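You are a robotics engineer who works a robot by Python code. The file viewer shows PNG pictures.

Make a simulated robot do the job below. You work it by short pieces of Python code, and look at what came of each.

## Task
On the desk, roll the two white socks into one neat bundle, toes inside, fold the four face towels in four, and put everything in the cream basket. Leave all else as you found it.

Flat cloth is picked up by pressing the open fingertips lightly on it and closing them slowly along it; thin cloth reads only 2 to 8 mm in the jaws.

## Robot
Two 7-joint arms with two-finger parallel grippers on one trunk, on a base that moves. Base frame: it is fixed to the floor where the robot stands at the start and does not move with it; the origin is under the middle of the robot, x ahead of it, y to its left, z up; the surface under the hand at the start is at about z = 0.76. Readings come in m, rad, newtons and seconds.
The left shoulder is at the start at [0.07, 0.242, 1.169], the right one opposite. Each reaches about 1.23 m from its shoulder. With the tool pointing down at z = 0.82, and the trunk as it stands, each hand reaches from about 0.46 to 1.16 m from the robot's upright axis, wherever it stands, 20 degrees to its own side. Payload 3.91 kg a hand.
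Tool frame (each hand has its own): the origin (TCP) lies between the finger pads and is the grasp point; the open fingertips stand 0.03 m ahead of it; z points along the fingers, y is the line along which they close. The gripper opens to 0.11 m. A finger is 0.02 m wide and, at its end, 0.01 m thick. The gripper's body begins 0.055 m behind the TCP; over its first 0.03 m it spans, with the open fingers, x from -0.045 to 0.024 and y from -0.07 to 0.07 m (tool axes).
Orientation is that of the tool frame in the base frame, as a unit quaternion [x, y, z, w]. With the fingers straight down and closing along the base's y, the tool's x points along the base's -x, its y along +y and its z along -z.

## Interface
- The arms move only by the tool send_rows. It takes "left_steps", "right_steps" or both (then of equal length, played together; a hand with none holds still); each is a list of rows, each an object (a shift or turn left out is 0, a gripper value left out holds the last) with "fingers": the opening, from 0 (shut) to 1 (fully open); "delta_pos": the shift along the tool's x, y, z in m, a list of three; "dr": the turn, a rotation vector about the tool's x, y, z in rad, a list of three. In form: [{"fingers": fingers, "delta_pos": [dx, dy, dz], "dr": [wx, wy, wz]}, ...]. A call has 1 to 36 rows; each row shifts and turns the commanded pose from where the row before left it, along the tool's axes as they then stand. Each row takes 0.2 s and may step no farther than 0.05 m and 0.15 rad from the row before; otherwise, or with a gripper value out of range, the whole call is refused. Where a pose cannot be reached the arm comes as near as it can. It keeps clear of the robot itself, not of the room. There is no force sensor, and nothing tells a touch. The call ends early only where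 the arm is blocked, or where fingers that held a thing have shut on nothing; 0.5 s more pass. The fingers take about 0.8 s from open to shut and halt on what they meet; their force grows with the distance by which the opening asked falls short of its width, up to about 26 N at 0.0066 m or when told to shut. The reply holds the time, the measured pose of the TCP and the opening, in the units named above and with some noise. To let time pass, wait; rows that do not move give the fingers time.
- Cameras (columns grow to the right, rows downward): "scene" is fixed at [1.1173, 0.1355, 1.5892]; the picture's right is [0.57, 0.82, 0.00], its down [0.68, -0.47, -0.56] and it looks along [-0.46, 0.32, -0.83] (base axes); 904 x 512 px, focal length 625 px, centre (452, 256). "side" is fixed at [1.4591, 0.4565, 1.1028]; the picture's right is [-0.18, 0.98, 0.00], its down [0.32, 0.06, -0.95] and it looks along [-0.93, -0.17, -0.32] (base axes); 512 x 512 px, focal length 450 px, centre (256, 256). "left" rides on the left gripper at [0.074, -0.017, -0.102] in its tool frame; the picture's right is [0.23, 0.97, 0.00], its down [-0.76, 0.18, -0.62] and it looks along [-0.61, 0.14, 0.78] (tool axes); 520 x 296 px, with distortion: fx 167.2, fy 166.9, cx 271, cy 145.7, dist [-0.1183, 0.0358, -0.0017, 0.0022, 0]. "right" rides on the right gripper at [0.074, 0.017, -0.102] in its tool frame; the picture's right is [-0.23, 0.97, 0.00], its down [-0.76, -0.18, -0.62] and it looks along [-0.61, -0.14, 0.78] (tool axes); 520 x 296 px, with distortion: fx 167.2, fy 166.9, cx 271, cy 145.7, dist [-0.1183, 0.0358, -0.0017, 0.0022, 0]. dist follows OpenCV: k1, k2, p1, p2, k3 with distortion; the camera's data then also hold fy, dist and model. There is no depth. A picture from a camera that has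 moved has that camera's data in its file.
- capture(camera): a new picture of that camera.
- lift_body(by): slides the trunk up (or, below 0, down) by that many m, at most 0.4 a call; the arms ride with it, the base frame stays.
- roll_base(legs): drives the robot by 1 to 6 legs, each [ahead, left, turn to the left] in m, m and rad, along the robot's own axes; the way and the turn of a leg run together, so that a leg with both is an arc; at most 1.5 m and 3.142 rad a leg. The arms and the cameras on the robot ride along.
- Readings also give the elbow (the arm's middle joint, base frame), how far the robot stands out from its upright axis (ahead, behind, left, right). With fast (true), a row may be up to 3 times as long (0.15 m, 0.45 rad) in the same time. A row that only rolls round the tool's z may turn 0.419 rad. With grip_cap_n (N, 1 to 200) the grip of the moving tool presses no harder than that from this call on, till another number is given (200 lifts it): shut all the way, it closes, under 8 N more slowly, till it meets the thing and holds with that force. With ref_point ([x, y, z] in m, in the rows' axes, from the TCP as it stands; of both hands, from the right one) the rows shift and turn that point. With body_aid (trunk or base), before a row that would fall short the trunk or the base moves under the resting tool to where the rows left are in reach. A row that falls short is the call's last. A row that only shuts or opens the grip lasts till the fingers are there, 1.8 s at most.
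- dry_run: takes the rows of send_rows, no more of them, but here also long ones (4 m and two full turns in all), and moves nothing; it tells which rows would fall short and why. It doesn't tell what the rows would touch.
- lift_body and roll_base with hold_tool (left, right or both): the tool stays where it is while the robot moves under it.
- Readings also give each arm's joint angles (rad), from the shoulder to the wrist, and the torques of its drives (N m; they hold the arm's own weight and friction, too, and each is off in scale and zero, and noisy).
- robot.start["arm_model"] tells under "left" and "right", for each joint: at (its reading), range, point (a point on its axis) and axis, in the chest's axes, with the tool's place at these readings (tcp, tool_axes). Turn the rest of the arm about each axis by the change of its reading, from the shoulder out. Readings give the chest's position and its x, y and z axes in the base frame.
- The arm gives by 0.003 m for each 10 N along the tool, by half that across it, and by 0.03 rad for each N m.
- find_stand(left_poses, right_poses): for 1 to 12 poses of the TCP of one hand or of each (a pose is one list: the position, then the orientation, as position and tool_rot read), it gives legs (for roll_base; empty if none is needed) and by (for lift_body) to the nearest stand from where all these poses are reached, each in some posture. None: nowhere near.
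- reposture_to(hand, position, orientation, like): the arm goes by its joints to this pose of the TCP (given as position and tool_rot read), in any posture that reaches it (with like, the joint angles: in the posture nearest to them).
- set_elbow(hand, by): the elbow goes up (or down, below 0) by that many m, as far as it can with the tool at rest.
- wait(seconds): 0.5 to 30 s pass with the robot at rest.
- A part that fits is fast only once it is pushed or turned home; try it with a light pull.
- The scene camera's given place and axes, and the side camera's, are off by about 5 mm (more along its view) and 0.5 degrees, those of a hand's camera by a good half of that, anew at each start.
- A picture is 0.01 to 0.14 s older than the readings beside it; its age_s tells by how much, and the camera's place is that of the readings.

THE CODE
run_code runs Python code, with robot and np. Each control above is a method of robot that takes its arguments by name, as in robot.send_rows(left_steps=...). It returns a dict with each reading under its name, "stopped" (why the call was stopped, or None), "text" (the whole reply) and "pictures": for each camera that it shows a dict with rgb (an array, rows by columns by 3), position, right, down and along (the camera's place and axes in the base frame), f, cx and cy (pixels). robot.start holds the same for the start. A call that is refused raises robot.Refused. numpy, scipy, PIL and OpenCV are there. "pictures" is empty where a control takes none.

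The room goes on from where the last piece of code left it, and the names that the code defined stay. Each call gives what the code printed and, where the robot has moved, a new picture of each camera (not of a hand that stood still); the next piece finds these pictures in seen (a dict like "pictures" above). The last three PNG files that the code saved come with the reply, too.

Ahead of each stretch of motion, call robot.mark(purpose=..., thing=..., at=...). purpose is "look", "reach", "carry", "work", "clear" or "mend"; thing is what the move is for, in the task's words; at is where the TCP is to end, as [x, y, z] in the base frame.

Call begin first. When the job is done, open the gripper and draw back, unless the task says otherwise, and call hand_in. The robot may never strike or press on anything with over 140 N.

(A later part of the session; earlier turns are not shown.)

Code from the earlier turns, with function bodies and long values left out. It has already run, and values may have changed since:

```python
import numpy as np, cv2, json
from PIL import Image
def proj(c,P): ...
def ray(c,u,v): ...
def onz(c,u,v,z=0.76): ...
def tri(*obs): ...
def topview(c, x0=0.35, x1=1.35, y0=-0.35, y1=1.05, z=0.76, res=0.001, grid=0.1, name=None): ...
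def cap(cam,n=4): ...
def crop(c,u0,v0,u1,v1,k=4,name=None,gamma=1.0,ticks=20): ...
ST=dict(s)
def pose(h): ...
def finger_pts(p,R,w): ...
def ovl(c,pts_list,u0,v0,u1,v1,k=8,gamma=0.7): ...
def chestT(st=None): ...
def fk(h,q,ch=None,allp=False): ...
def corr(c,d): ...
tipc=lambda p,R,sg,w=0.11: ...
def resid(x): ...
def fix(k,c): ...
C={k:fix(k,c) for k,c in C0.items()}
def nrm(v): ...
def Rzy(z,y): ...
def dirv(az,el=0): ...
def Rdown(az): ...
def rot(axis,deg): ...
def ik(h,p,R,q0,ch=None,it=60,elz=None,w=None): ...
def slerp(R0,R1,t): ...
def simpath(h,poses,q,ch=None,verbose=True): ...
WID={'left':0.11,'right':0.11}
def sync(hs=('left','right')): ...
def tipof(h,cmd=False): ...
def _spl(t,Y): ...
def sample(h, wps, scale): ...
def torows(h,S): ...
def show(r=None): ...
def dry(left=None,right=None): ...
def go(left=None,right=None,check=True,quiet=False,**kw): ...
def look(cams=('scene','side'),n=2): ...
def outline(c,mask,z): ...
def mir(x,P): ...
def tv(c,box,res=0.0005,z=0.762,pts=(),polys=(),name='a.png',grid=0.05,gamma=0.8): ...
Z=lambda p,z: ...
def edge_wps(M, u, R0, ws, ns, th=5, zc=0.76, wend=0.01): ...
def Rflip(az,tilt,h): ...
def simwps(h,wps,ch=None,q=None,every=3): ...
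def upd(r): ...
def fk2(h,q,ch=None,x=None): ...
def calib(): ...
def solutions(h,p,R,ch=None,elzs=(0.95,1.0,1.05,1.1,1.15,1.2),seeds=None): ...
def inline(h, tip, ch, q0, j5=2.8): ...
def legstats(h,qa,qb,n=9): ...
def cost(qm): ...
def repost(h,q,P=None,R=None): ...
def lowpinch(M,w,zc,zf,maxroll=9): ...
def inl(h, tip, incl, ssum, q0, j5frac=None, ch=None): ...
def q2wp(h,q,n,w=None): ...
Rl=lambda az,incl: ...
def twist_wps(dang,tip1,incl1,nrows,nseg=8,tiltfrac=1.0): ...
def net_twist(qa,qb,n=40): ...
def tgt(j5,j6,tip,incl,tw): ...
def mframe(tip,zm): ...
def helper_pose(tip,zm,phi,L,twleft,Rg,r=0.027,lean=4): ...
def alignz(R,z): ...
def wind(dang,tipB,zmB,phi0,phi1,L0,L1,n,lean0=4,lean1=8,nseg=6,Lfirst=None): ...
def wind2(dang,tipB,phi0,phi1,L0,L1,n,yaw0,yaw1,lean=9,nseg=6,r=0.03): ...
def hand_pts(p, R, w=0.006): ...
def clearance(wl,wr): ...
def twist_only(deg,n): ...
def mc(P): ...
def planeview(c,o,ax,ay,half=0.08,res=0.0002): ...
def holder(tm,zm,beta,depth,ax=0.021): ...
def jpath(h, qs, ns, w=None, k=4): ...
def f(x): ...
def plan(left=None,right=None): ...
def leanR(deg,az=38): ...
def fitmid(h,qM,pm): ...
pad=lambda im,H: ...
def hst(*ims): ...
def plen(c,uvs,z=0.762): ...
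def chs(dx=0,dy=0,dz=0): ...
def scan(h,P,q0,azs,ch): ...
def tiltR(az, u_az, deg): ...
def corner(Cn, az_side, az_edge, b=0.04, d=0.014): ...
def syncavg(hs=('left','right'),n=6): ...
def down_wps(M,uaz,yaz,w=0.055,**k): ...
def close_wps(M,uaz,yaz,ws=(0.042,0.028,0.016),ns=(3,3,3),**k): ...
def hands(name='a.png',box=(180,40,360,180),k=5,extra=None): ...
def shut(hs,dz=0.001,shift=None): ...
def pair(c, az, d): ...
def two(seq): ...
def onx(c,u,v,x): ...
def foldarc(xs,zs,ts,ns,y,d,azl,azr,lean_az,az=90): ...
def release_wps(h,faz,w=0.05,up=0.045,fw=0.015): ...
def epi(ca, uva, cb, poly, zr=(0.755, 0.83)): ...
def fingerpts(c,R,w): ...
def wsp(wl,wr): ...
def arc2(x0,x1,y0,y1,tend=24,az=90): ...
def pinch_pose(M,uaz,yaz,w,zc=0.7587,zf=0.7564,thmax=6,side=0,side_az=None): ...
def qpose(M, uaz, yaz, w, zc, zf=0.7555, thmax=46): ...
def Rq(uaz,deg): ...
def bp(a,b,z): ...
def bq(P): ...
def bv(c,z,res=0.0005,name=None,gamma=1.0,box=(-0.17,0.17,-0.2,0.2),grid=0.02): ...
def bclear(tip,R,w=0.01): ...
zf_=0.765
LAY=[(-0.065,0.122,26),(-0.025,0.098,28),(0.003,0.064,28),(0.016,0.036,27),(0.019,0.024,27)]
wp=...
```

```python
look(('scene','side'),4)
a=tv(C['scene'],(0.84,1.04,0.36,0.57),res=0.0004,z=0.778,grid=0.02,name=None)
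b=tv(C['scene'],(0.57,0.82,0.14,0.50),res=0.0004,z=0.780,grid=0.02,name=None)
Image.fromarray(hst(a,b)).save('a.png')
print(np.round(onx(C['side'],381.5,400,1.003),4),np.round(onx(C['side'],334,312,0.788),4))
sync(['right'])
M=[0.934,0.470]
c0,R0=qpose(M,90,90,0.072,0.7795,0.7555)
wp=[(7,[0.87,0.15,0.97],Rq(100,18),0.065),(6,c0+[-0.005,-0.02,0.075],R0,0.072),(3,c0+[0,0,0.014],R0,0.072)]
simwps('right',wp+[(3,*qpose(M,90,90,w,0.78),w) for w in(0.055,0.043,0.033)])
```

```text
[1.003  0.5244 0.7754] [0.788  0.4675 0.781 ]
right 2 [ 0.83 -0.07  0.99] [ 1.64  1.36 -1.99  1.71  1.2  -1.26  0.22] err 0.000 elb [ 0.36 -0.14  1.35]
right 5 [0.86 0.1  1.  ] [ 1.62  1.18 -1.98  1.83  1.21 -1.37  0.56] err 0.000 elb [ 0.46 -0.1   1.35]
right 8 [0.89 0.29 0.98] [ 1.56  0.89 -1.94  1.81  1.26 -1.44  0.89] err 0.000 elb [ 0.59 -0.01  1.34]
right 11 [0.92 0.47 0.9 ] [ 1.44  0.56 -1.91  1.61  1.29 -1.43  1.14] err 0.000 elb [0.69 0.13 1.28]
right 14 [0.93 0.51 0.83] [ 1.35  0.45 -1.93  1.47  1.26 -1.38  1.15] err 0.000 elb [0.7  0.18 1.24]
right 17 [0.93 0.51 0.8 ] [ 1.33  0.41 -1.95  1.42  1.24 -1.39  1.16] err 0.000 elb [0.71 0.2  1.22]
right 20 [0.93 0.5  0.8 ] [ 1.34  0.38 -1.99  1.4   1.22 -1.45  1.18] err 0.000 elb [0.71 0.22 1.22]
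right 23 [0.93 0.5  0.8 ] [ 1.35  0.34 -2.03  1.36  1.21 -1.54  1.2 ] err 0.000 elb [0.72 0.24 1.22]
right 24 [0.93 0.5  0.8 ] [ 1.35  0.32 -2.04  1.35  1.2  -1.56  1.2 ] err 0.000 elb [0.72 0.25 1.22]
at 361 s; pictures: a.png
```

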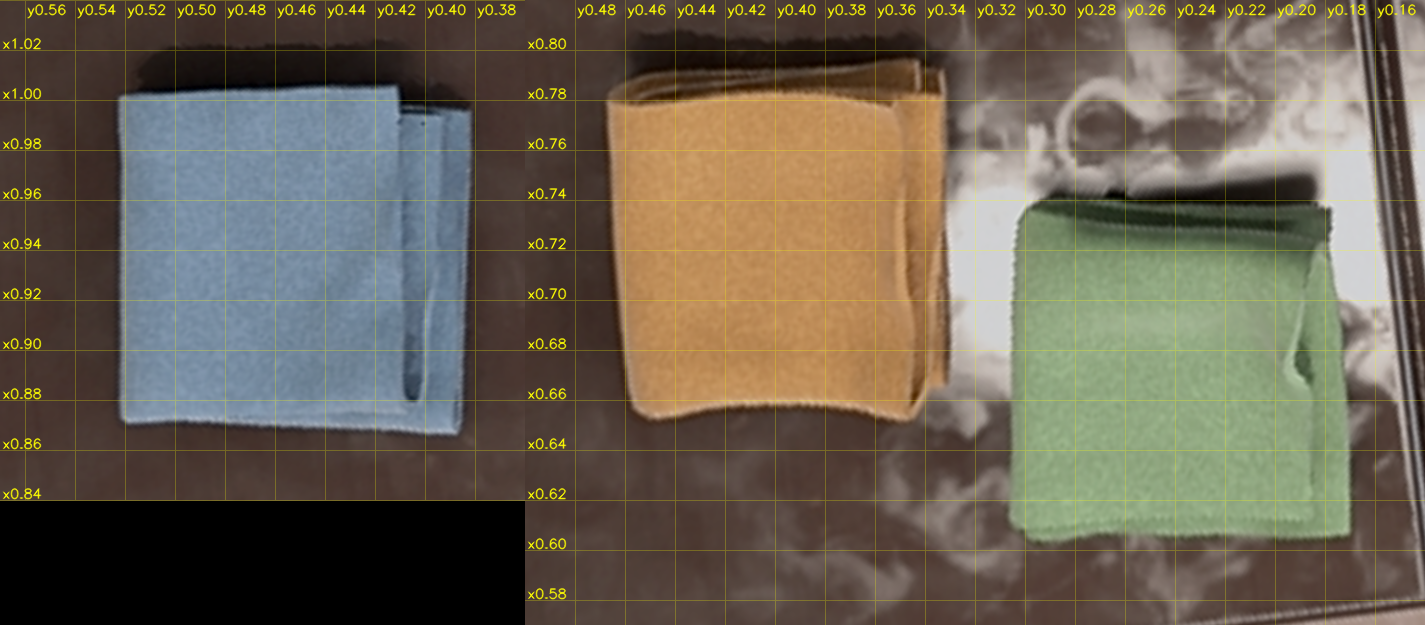

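```python
M=[0.936,0.470]
c0,R0=qpose(M,90,90,0.072,0.7785,0.7555)
robot.mark(purpose='reach',thing='blue face towel',at=list(map(float,c0-0.03*R0[:,2])))
go(right=[(7,[0.87,0.15,0.97],Rq(100,18),0.065),(7,c0+[-0.005,-0.02,0.075],R0,0.072),(3,c0+[0,0,0.022],R0,0.072)])
sync(['right'])
go(right=[(3,c0,R0,0.072)],check=False)
look(('scene','right','side'),3)
Image.fromarray(hst(crop(C['side'],250,290,430,420,k=5,gamma=0.8,ticks=0),crop(C['right'],160,0,400,180,k=4,gamma=0.8,ticks=0))).save('a.png')
print(np.round(fingerpts(tipof('right'),pose('right')[1],ST['right_grip_width']),4)[::2])
```

```text
dry 20 rows: every row is in reach
left tip [0.565  0.7998 0.88  ] err mm [ 0.  -0.2 -0.4] rad 0.000 w 0.0349 q [ 1.12  1.01 -1.83  2.47 -2.4   1.25 -2.29] elb [0.48 1.31 1.21] tq [26.  10.2 10.6  8.4 -0.2 -0.   0.2]
right tip [0.9351 0.5053 0.7902] err mm [-1.1  0.8 -0.2] rad 0.008 w 0.0715 q [ 1.35  0.45 -1.93  1.48  1.26 -1.36  1.16] elb [0.7  0.18 1.24] tq [50.6  5.3 10.3  0.6  0.4  0.  -0.1]
left tip [0.5641 0.7996 0.8804] err mm [-1.  -0.4  0. ] rad 0.002 w 0.0349 q [ 1.12  1.01 -1.83  2.47 -2.4   1.25 -2.29] elb [0.48 1.31 1.21] tq [25.8  9.9 10.7  7.9 -0.  -0.1  0.4]
right tip [0.936  0.5046 0.7722] err mm [ 0.1 -0.3  3.9] rad 0.011 w 0.0708 q [ 1.33  0.44 -1.92  1.44  1.25 -1.34  1.14] elb [0.69 0.19 1.23] tq [44.   3.6  8.  -0.2  0.   0.5 -0. ]
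[[0.9459 0.4704 0.7818]
 [0.9459 0.4608 0.7845]
 [0.9462 0.5386 0.7626]
 [0.9462 0.5482 0.7599]]
at 368 s; pictures: scene, right, side, a.png
```

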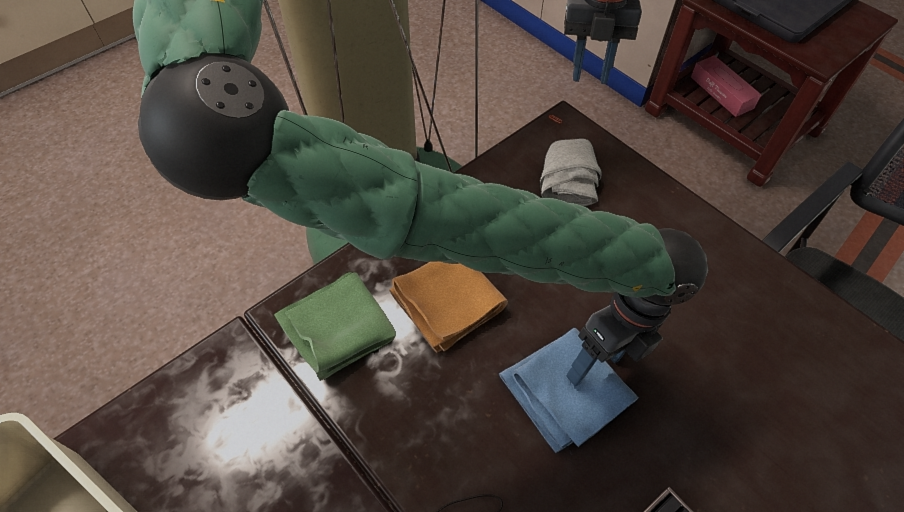

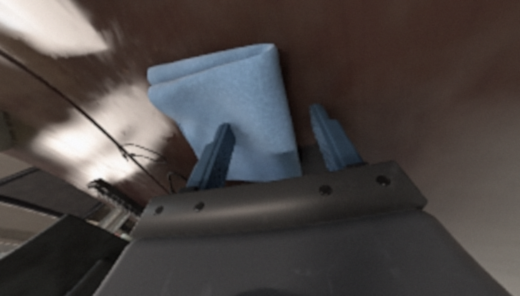

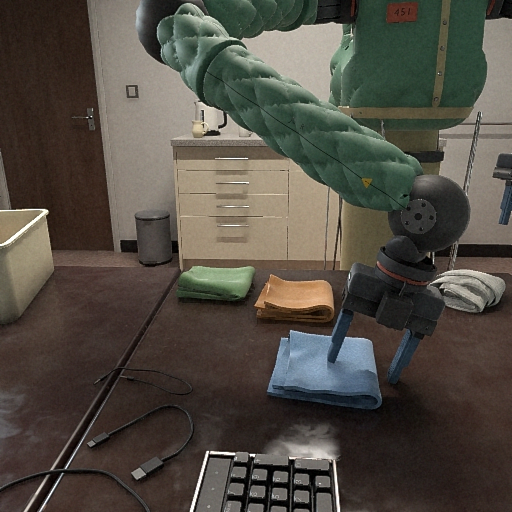

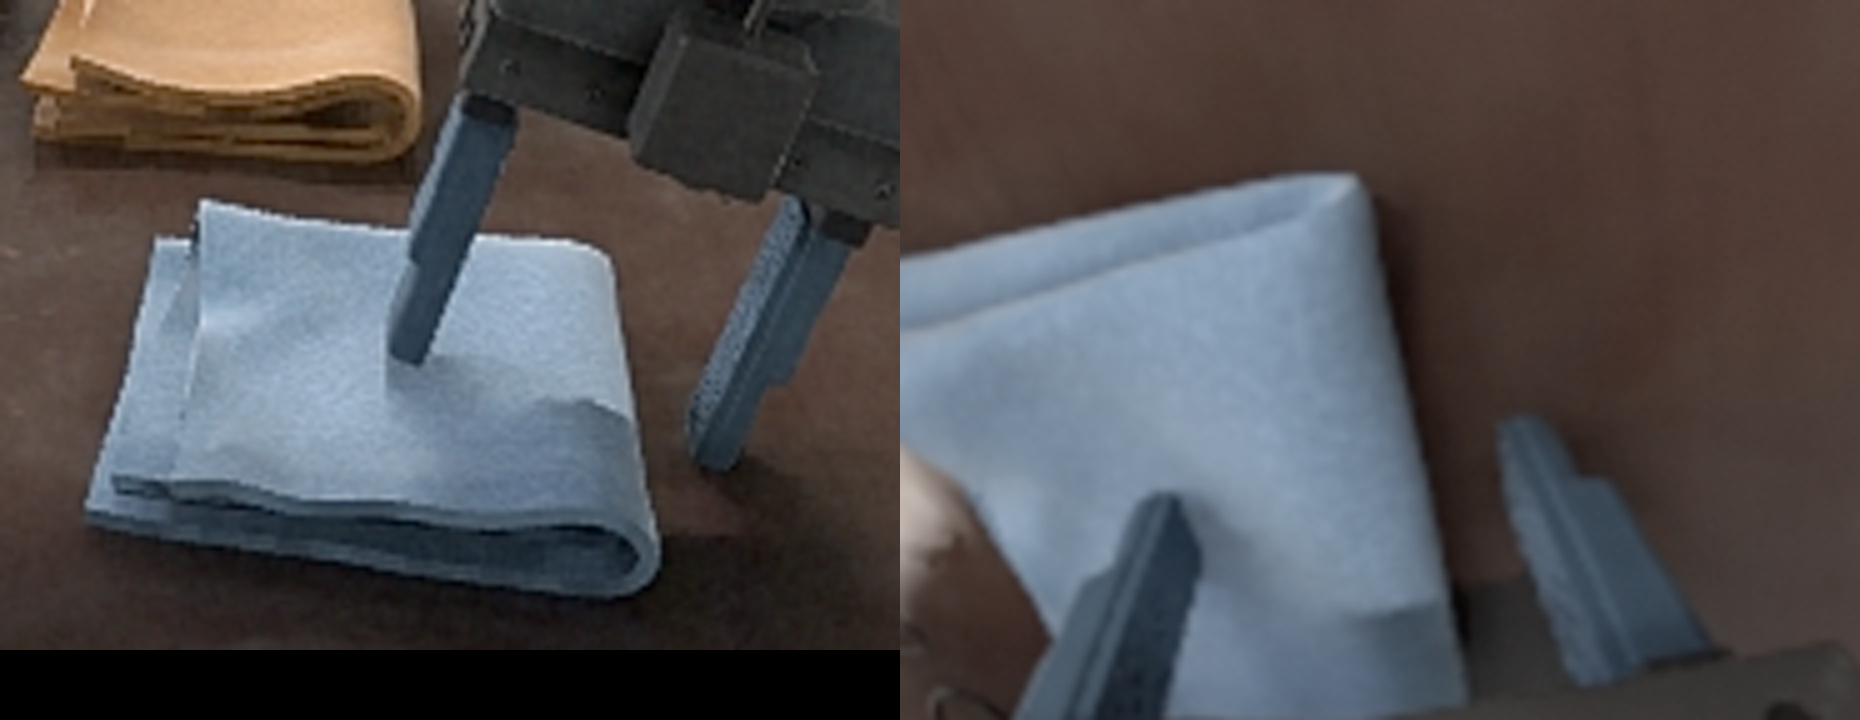

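```python
robot.mark(purpose='work',thing='blue face towel',at=[0.936,0.50,0.796])
try: go(right=[(3,*qpose([M[0],M[1]-d],90,90,w,zc,0.756),w) for w,zc,d in((0.057,0.7808,0),(0.044,0.7812,0.001),(0.033,0.782,0.002))],grip_cap_n=12)
except RuntimeError as e: print(e)
look(('scene','right','side'),3)
Image.fromarray(hst(crop(C['side'],250,290,430,420,k=5,gamma=0.8,ticks=0),crop(C['right'],160,0,400,180,k=4,gamma=0.8,ticks=0))).save('a.png')
print(np.round(fingerpts(tipof('right'),pose('right')[1],ST['right_grip_width']),4)[::2])
```

```text
dry 9 rows: every row is in reach
left tip [0.565  0.7994 0.88  ] err mm [ 0.  -0.6 -0.4] rad 0.000 w 0.0349 q [ 1.12  1.01 -1.83  2.47 -2.4   1.25 -2.29] elb [0.48 1.31 1.21] tq [26.4 10.1 10.9  8.9 -0.3 -0.   0.2]
right tip [0.9365 0.486  0.7765] err mm [0.6 4.3 4.9] rad 0.021 w 0.0363 q [ 1.36  0.32 -2.05  1.36  1.2  -1.58  1.2 ] elb [0.72 0.25 1.23] tq [44.1 17.4  1.4 -7.6 -0.9 -0.9  0.2]
[[0.9466 0.4713 0.7872]
 [0.9466 0.4632 0.7931]
 [0.9465 0.5006 0.7658]
 [0.9465 0.5087 0.76  ]]
at 370 s; pictures: scene, right, side, a.png
```

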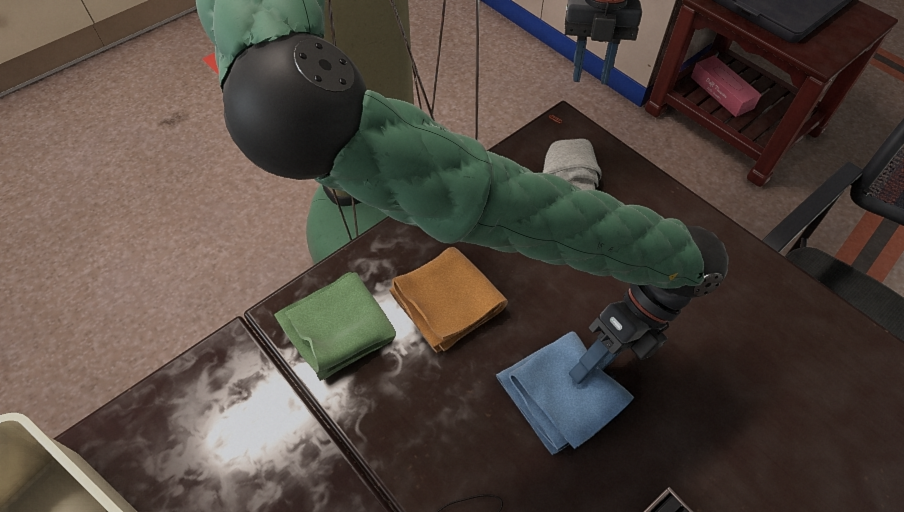

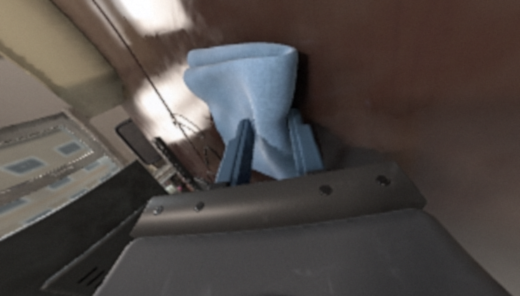

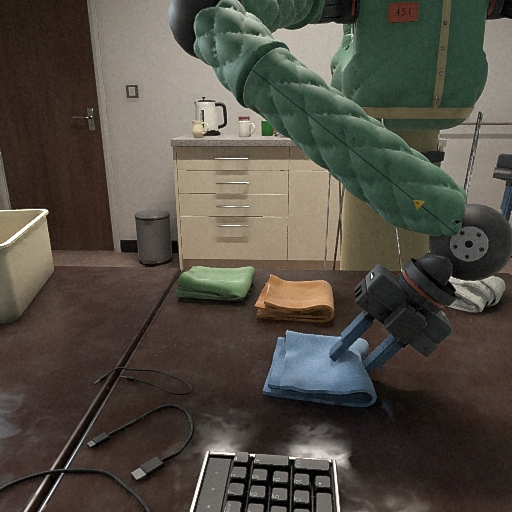

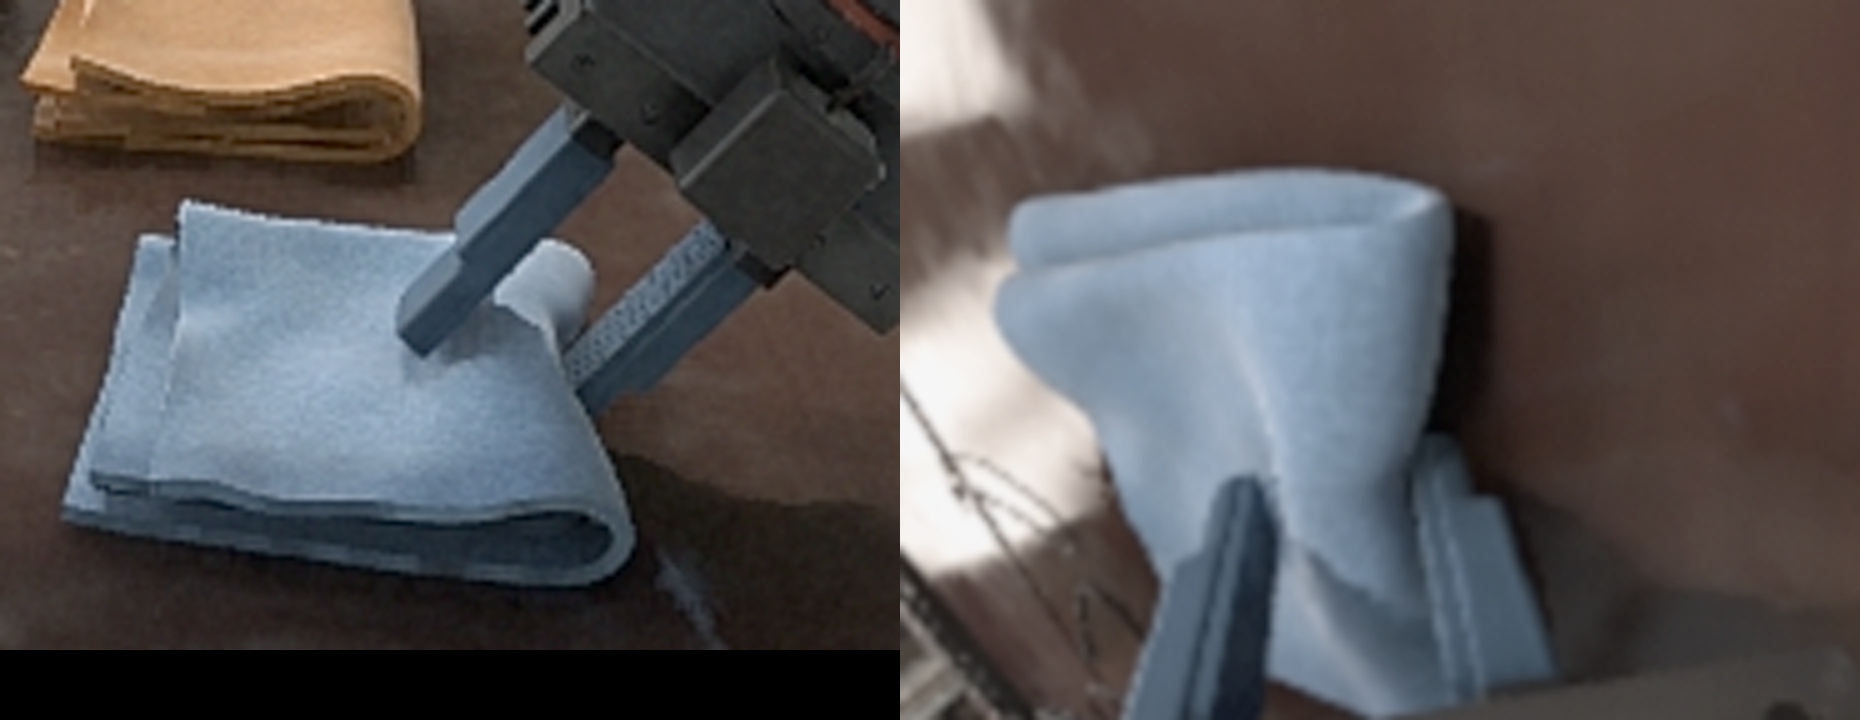

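```python
c1,R1=qpose([M[0],0.469],90,90,0.025,0.7835,0.759,thmax=45)
try:
    go(right=[(3,c1,R1,0.025)],grip_cap_n=14)
    print(np.round(fingerpts(tipof('right'),pose('right')[1],ST['right_grip_width']),4)[::2])
    go(right=[(1,c1+[0,-0.001,0.001],None,0.0),(3,c1+[0,-0.001,0.002],None,0.0)],check=False)
except RuntimeError as e: print(e)
look(('scene','right','side'),3)
Image.fromarray(hst(crop(C['side'],250,290,430,420,k=5,gamma=0.8,ticks=0),crop(C['right'],160,0,400,180,k=4,gamma=0.8,ticks=0))).save('a.png')
print(np.round(fingerpts(tipof('right'),pose('right')[1],ST['right_grip_width']),4)[::2])
```

```text
dry 3 rows: every row is in reach
left tip [0.5651 0.7999 0.8801] err mm [ 0.1 -0.1 -0.3] rad 0.000 w 0.0349 q [ 1.12  1.01 -1.83  2.47 -2.4   1.25 -2.29] elb [0.48 1.31 1.21] tq [25.   8.1 10.8  7.9 -0.3 -0.1  0.4]
right tip [0.9362 0.4794 0.7749] err mm [0.3 1.4 0.2] rad 0.006 w 0.0227 q [ 1.36  0.27 -2.1   1.31  1.19 -1.67  1.22] elb [0.72 0.28 1.23] tq [48.9 10.   4.9 -3.5  0.2 -0.5 -0.1]
[[0.9462 0.4712 0.7827]
 [0.9462 0.4641 0.7897]
 [0.9462 0.4875 0.7669]
 [0.9462 0.4947 0.76  ]]
left tip [0.565  0.7997 0.8802] err mm [ 0.  -0.3 -0.2] rad 0.000 w 0.0349 q [ 1.12  1.01 -1.83  2.47 -2.41  1.25 -2.29] elb [0.48 1.31 1.21] tq [25.   8.6 11.   9.  -0.3 -0.1  0.4]
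right tip [0.936  0.477  0.7762] err mm [ 0.1  0.1 -0.6] rad 0.006 w 0.0109 q [ 1.36  0.27 -2.1   1.31  1.2  -1.67  1.22] elb [0.72 0.28 1.23] tq [50.9  2.6  8.1 -1.1  0.1 -0.3  0.1]
[[0.946  0.4731 0.7799]
 [0.946  0.466  0.7869]
 [0.9459 0.4809 0.7723]
 [0.9459 0.488  0.7653]]
at 372 s; pictures: scene, right, side, a.png
```

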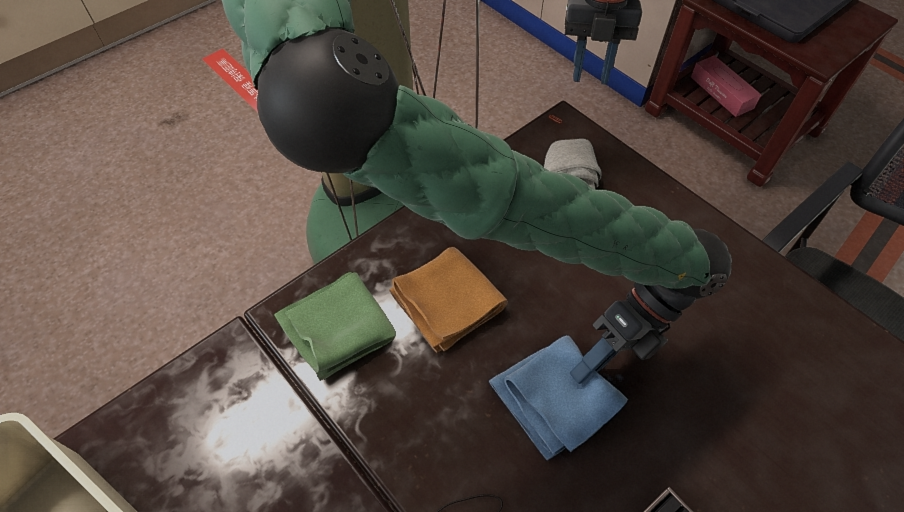

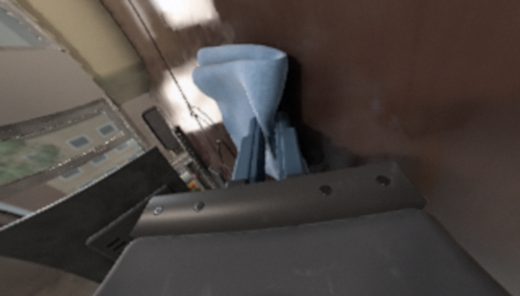

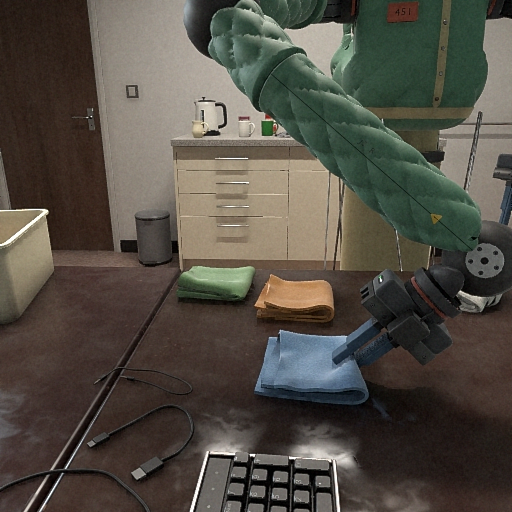

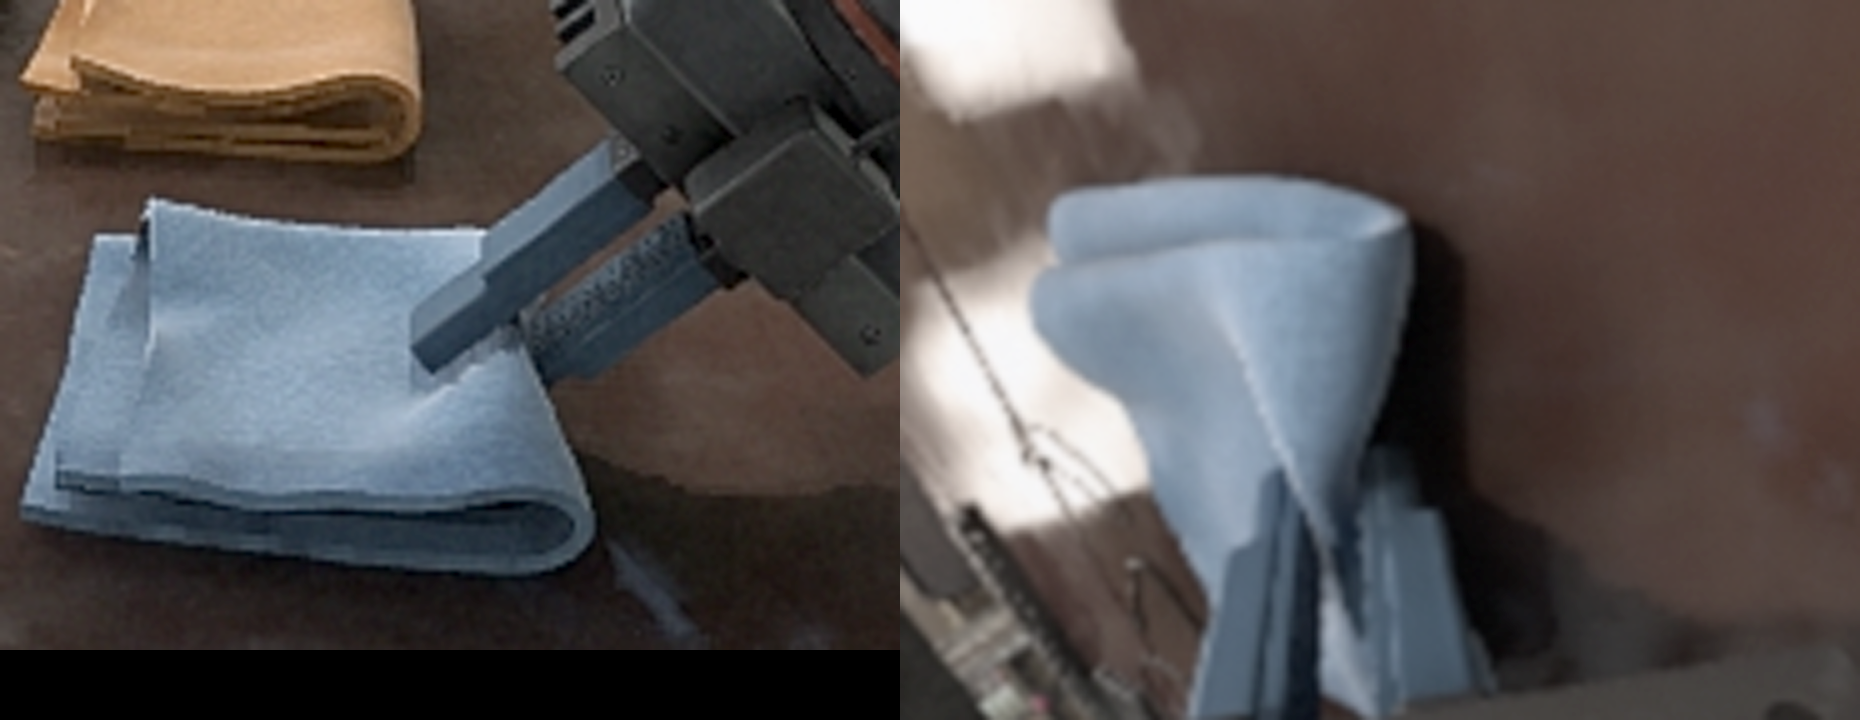

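```python
robot.mark(purpose='carry',thing='blue face towel',at=list(map(float,bp(0.01,-0.09,1.08))))
p=tipof('right',True)
go(right=[(3,p+[0,-0.004,0.04],Rq(90,38),None),(4,p+[-0.003,-0.025,0.125],Rq(92,26),None),(5,[0.91,0.30,1.02],Rq(97,22),None)])
look(('scene','right','side'),3)
uv=proj(C['side'],tipof('right')).astype(int);o=np.array([uv[0]-70,uv[1]-40]);a=crop(C['side'],max(uv[0]-70,0),uv[1]-40,uv[0]+70,uv[1]+120,k=6,gamma=0.8,ticks=10)
Image.fromarray(hst(a,crop(C['right'],180,0,380,180,k=5,gamma=0.8,ticks=10))).save('a.png');CA=dict(C)
```

```text
dry 13 rows: every row is in reach
left tip [0.5647 0.7988 0.8803] err mm [-0.3 -1.2 -0.1] rad 0.000 w 0.0349 q [ 1.11  1.02 -1.82  2.47 -2.4   1.25 -2.3 ] elb [0.48 1.31 1.21] tq [25.   8.1 10.5  8.2 -0.2 -0.2  0.2]
right tip [0.909  0.2987 1.0193] err mm [-1.  -1.4 -0.7] rad 0.003 w 0.0102 q [ 1.67  0.85 -1.95  1.83  1.3  -1.55  0.9 ] elb [0.59 0.01 1.38] tq [43.2 -0.5 12.3 -2.8  0.1  0.1 -0.2]
at 377 s; pictures: scene, right, side, a.png
```

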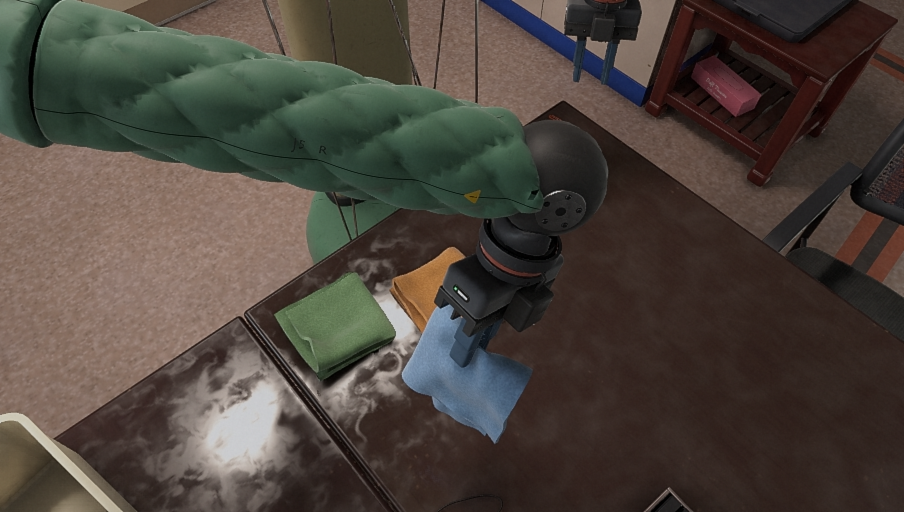

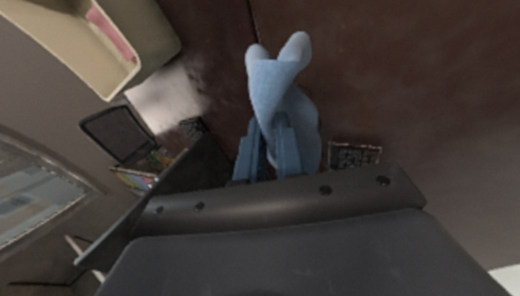

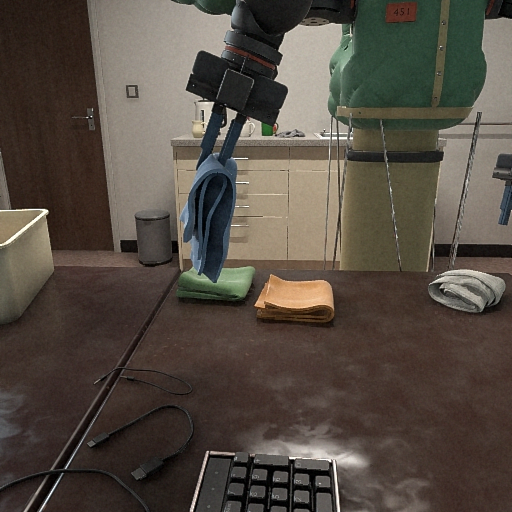

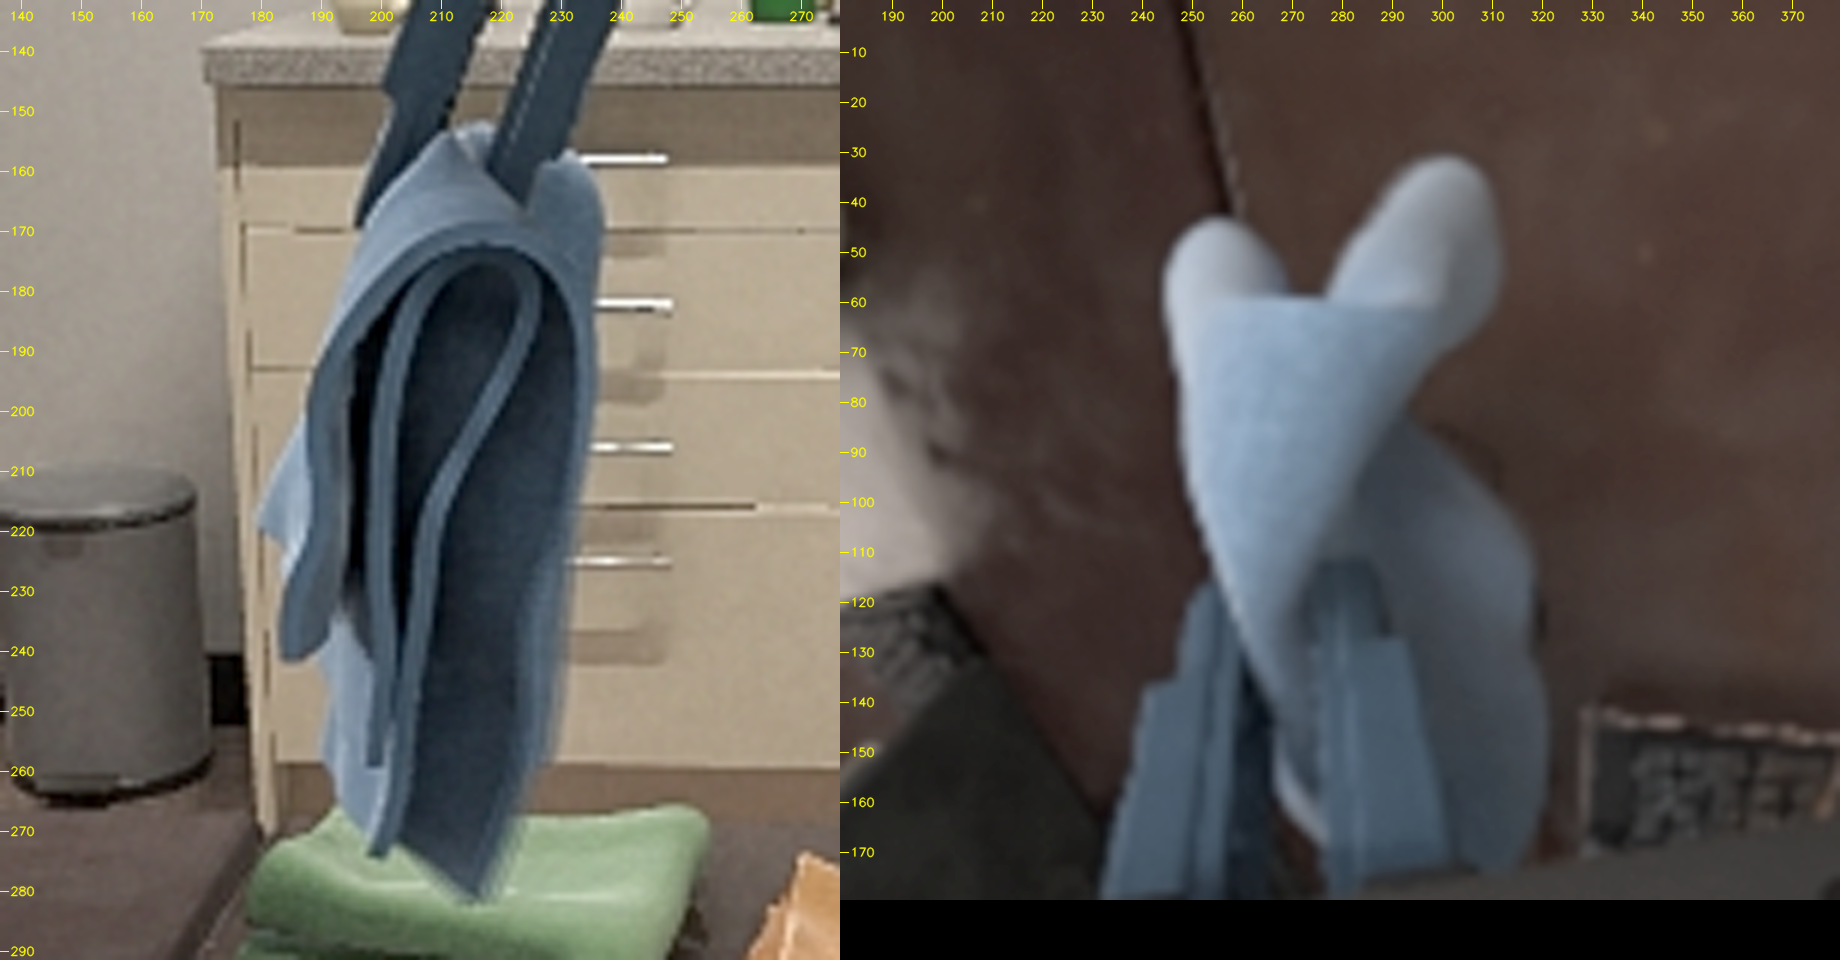

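```python
go(right=[(8,[0.86,-0.02,1.065],Rq(104,20),None),(7,bp(0.012,-0.07,1.055),Rq(109,19),None),(4,bp(0.008,-0.105,0.985),Rq(109,21),None),(3,bp(0.008,-0.112,0.94),Rq(109,23),None)])
look(('right',),4);CK2=dict(C)
Image.fromarray(cv2.resize(C['right']['rgb'][:200,100:460],None,fx=4,fy=4,interpolation=cv2.INTER_CUBIC)).save('a.png')
Image.fromarray(hst(bv(C['right'],0.787),bv(C['right'],0.812))).save('b.png');print(bq(tipof('right')))
```

```text
dry 23 rows: every row is in reach
left tip [0.565  0.7978 0.8802] err mm [ 0.  -2.2 -0.1] rad 0.003 w 0.0349 q [ 1.12  1.02 -1.82  2.47 -2.4   1.24 -2.3 ] elb [0.48 1.32 1.21] tq [25.4 10.8 10.2  7.6 -0.1 -0.2  0.4]
right tip [ 0.8513 -0.3563  0.938 ] err mm [-0.5 -0.5 -1.9] rad 0.008 w 0.0102 q [ 1.57  1.32 -2.04  1.11  1.39 -0.97 -0.37] elb [ 0.38 -0.13  1.34] tq [29.3  3.4  9.3 -6.6 -0.2  0.2 -0. ]
[ 0.0072 -0.1121  0.938 ]
at 384 s; pictures: scene, right, side, a.png, b.png
```

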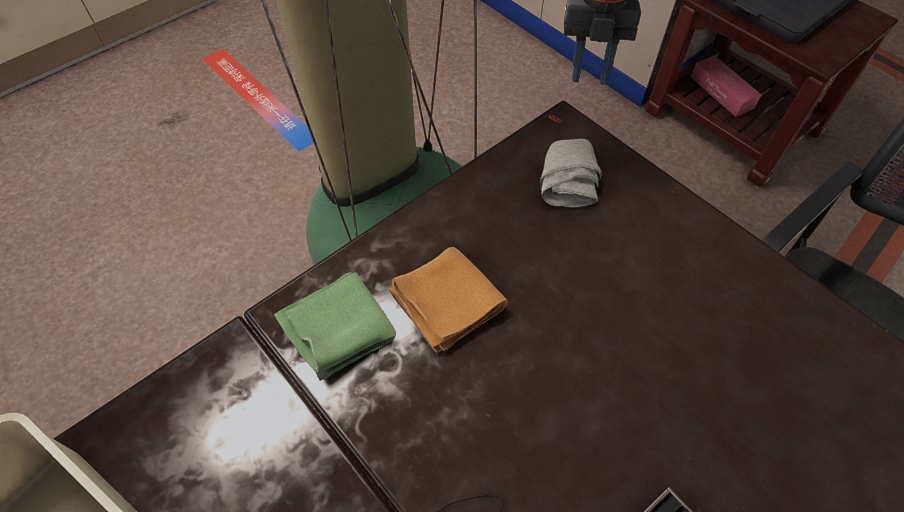

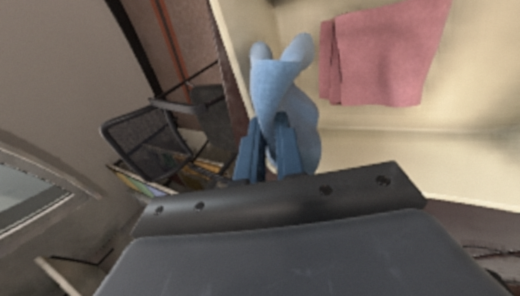

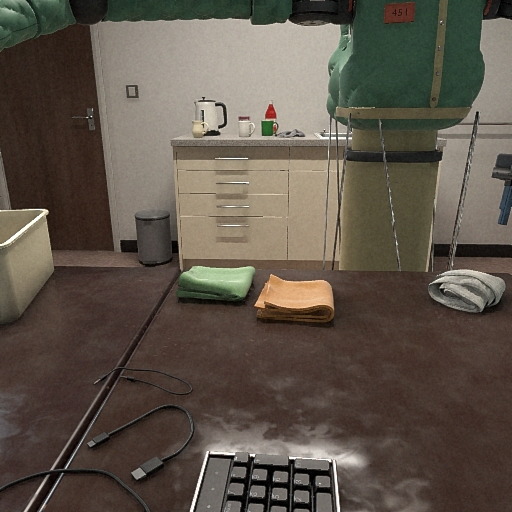

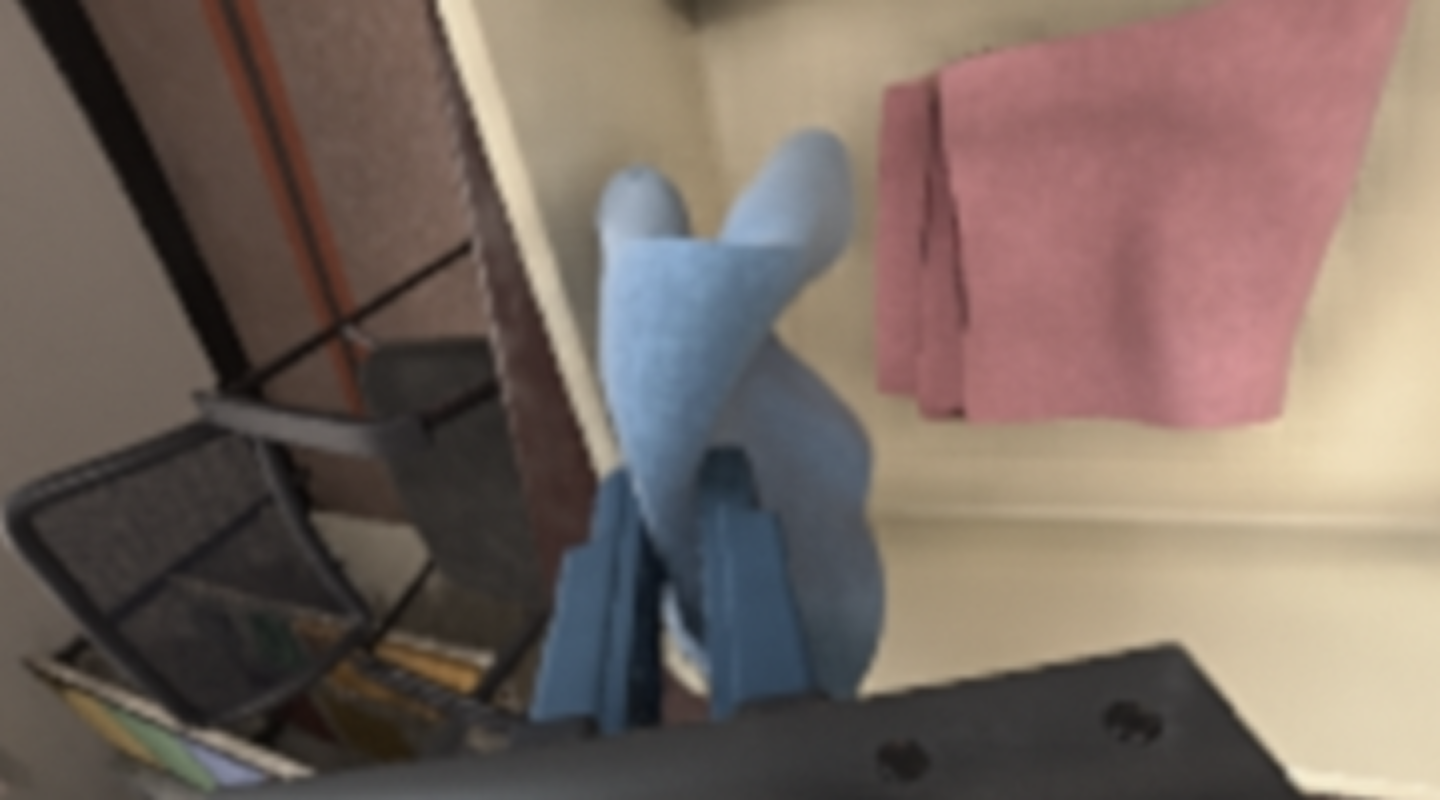

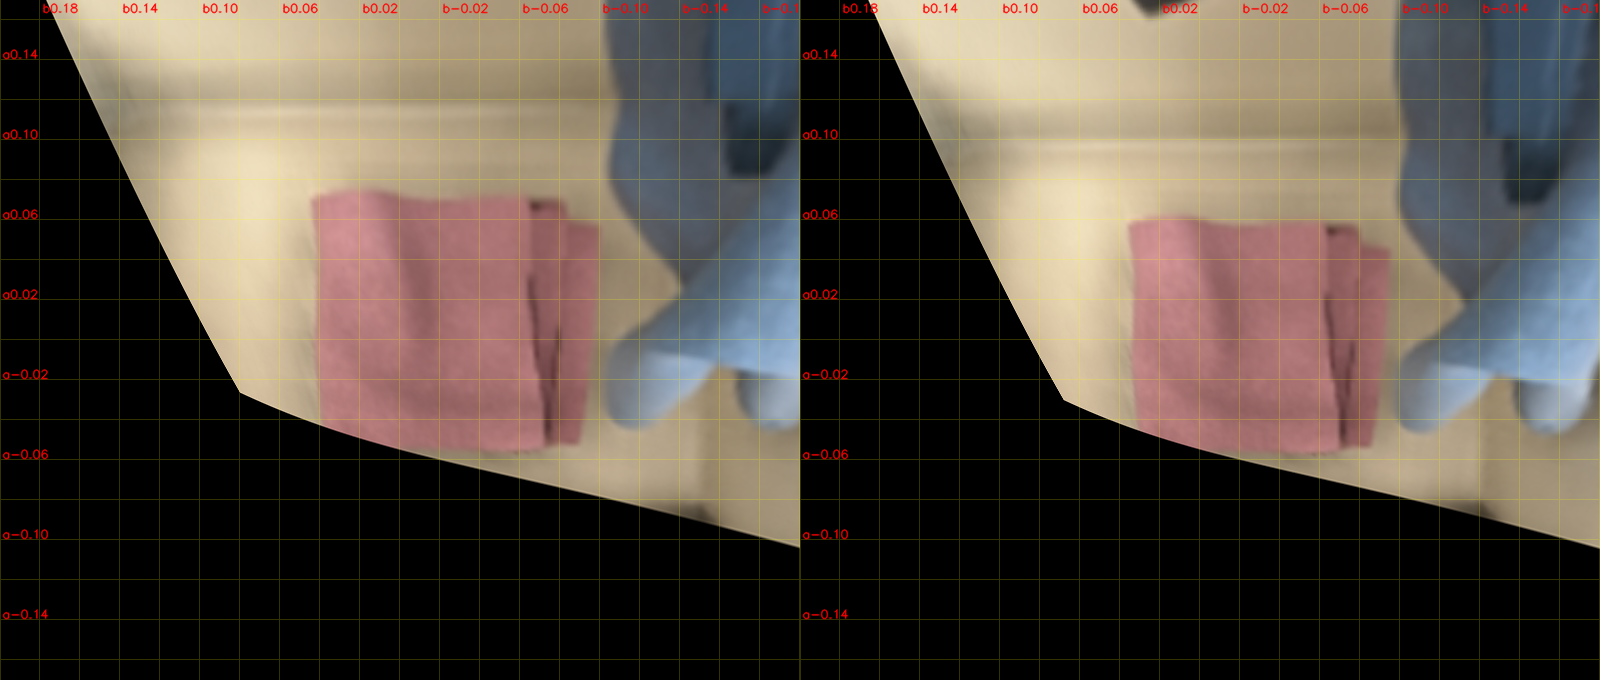

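```python
sync(['right'])
LAY=[(-0.097,0.912,23),(-0.064,0.898,23),(-0.040,0.872,20),(-0.018,0.848,16),(-0.004,0.828,13)]
go(right=[(n,bp(0.008,b_,z_),Rq(109,dg),None) for n,(b_,z_,dg) in zip((2,2,2,2,2),LAY)])
look(('right',),4);CK3=dict(C)
Image.fromarray(cv2.resize(C['right']['rgb'][:200,100:460],None,fx=4,fy=4,interpolation=cv2.INTER_CUBIC)).save('a.png')
Image.fromarray(hst(bv(C['right'],0.787),bv(C['right'],0.812))).save('b.png');print(bq(tipof('right')),bq(C['right']['position']))
```

```text
dry 10 rows: every row is in reach
left tip [0.5649 0.7979 0.8804] err mm [-0.2 -2.2  0. ] rad 0.004 w 0.0349 q [ 1.12  1.02 -1.82  2.47 -2.4   1.24 -2.3 ] elb [0.48 1.32 1.21] tq [25.4  9.9 10.5  8.5 -0.2 -0.2  0.4]
right tip [ 0.8168 -0.2538  0.828 ] err mm [-0.2 -0.  -0. ] rad 0.005 w 0.0102 q [ 1.44  1.31 -2.06  1.25  1.49 -0.89 -0.27] elb [ 0.38 -0.13  1.32] tq [26.8 10.   8.7 -5.9  0.1  0.3 -0. ]
[ 0.008 -0.004  0.828] [-0.0661  0.0413  0.9527]
at 387 s; pictures: scene, right, side, a.png, b.png
```

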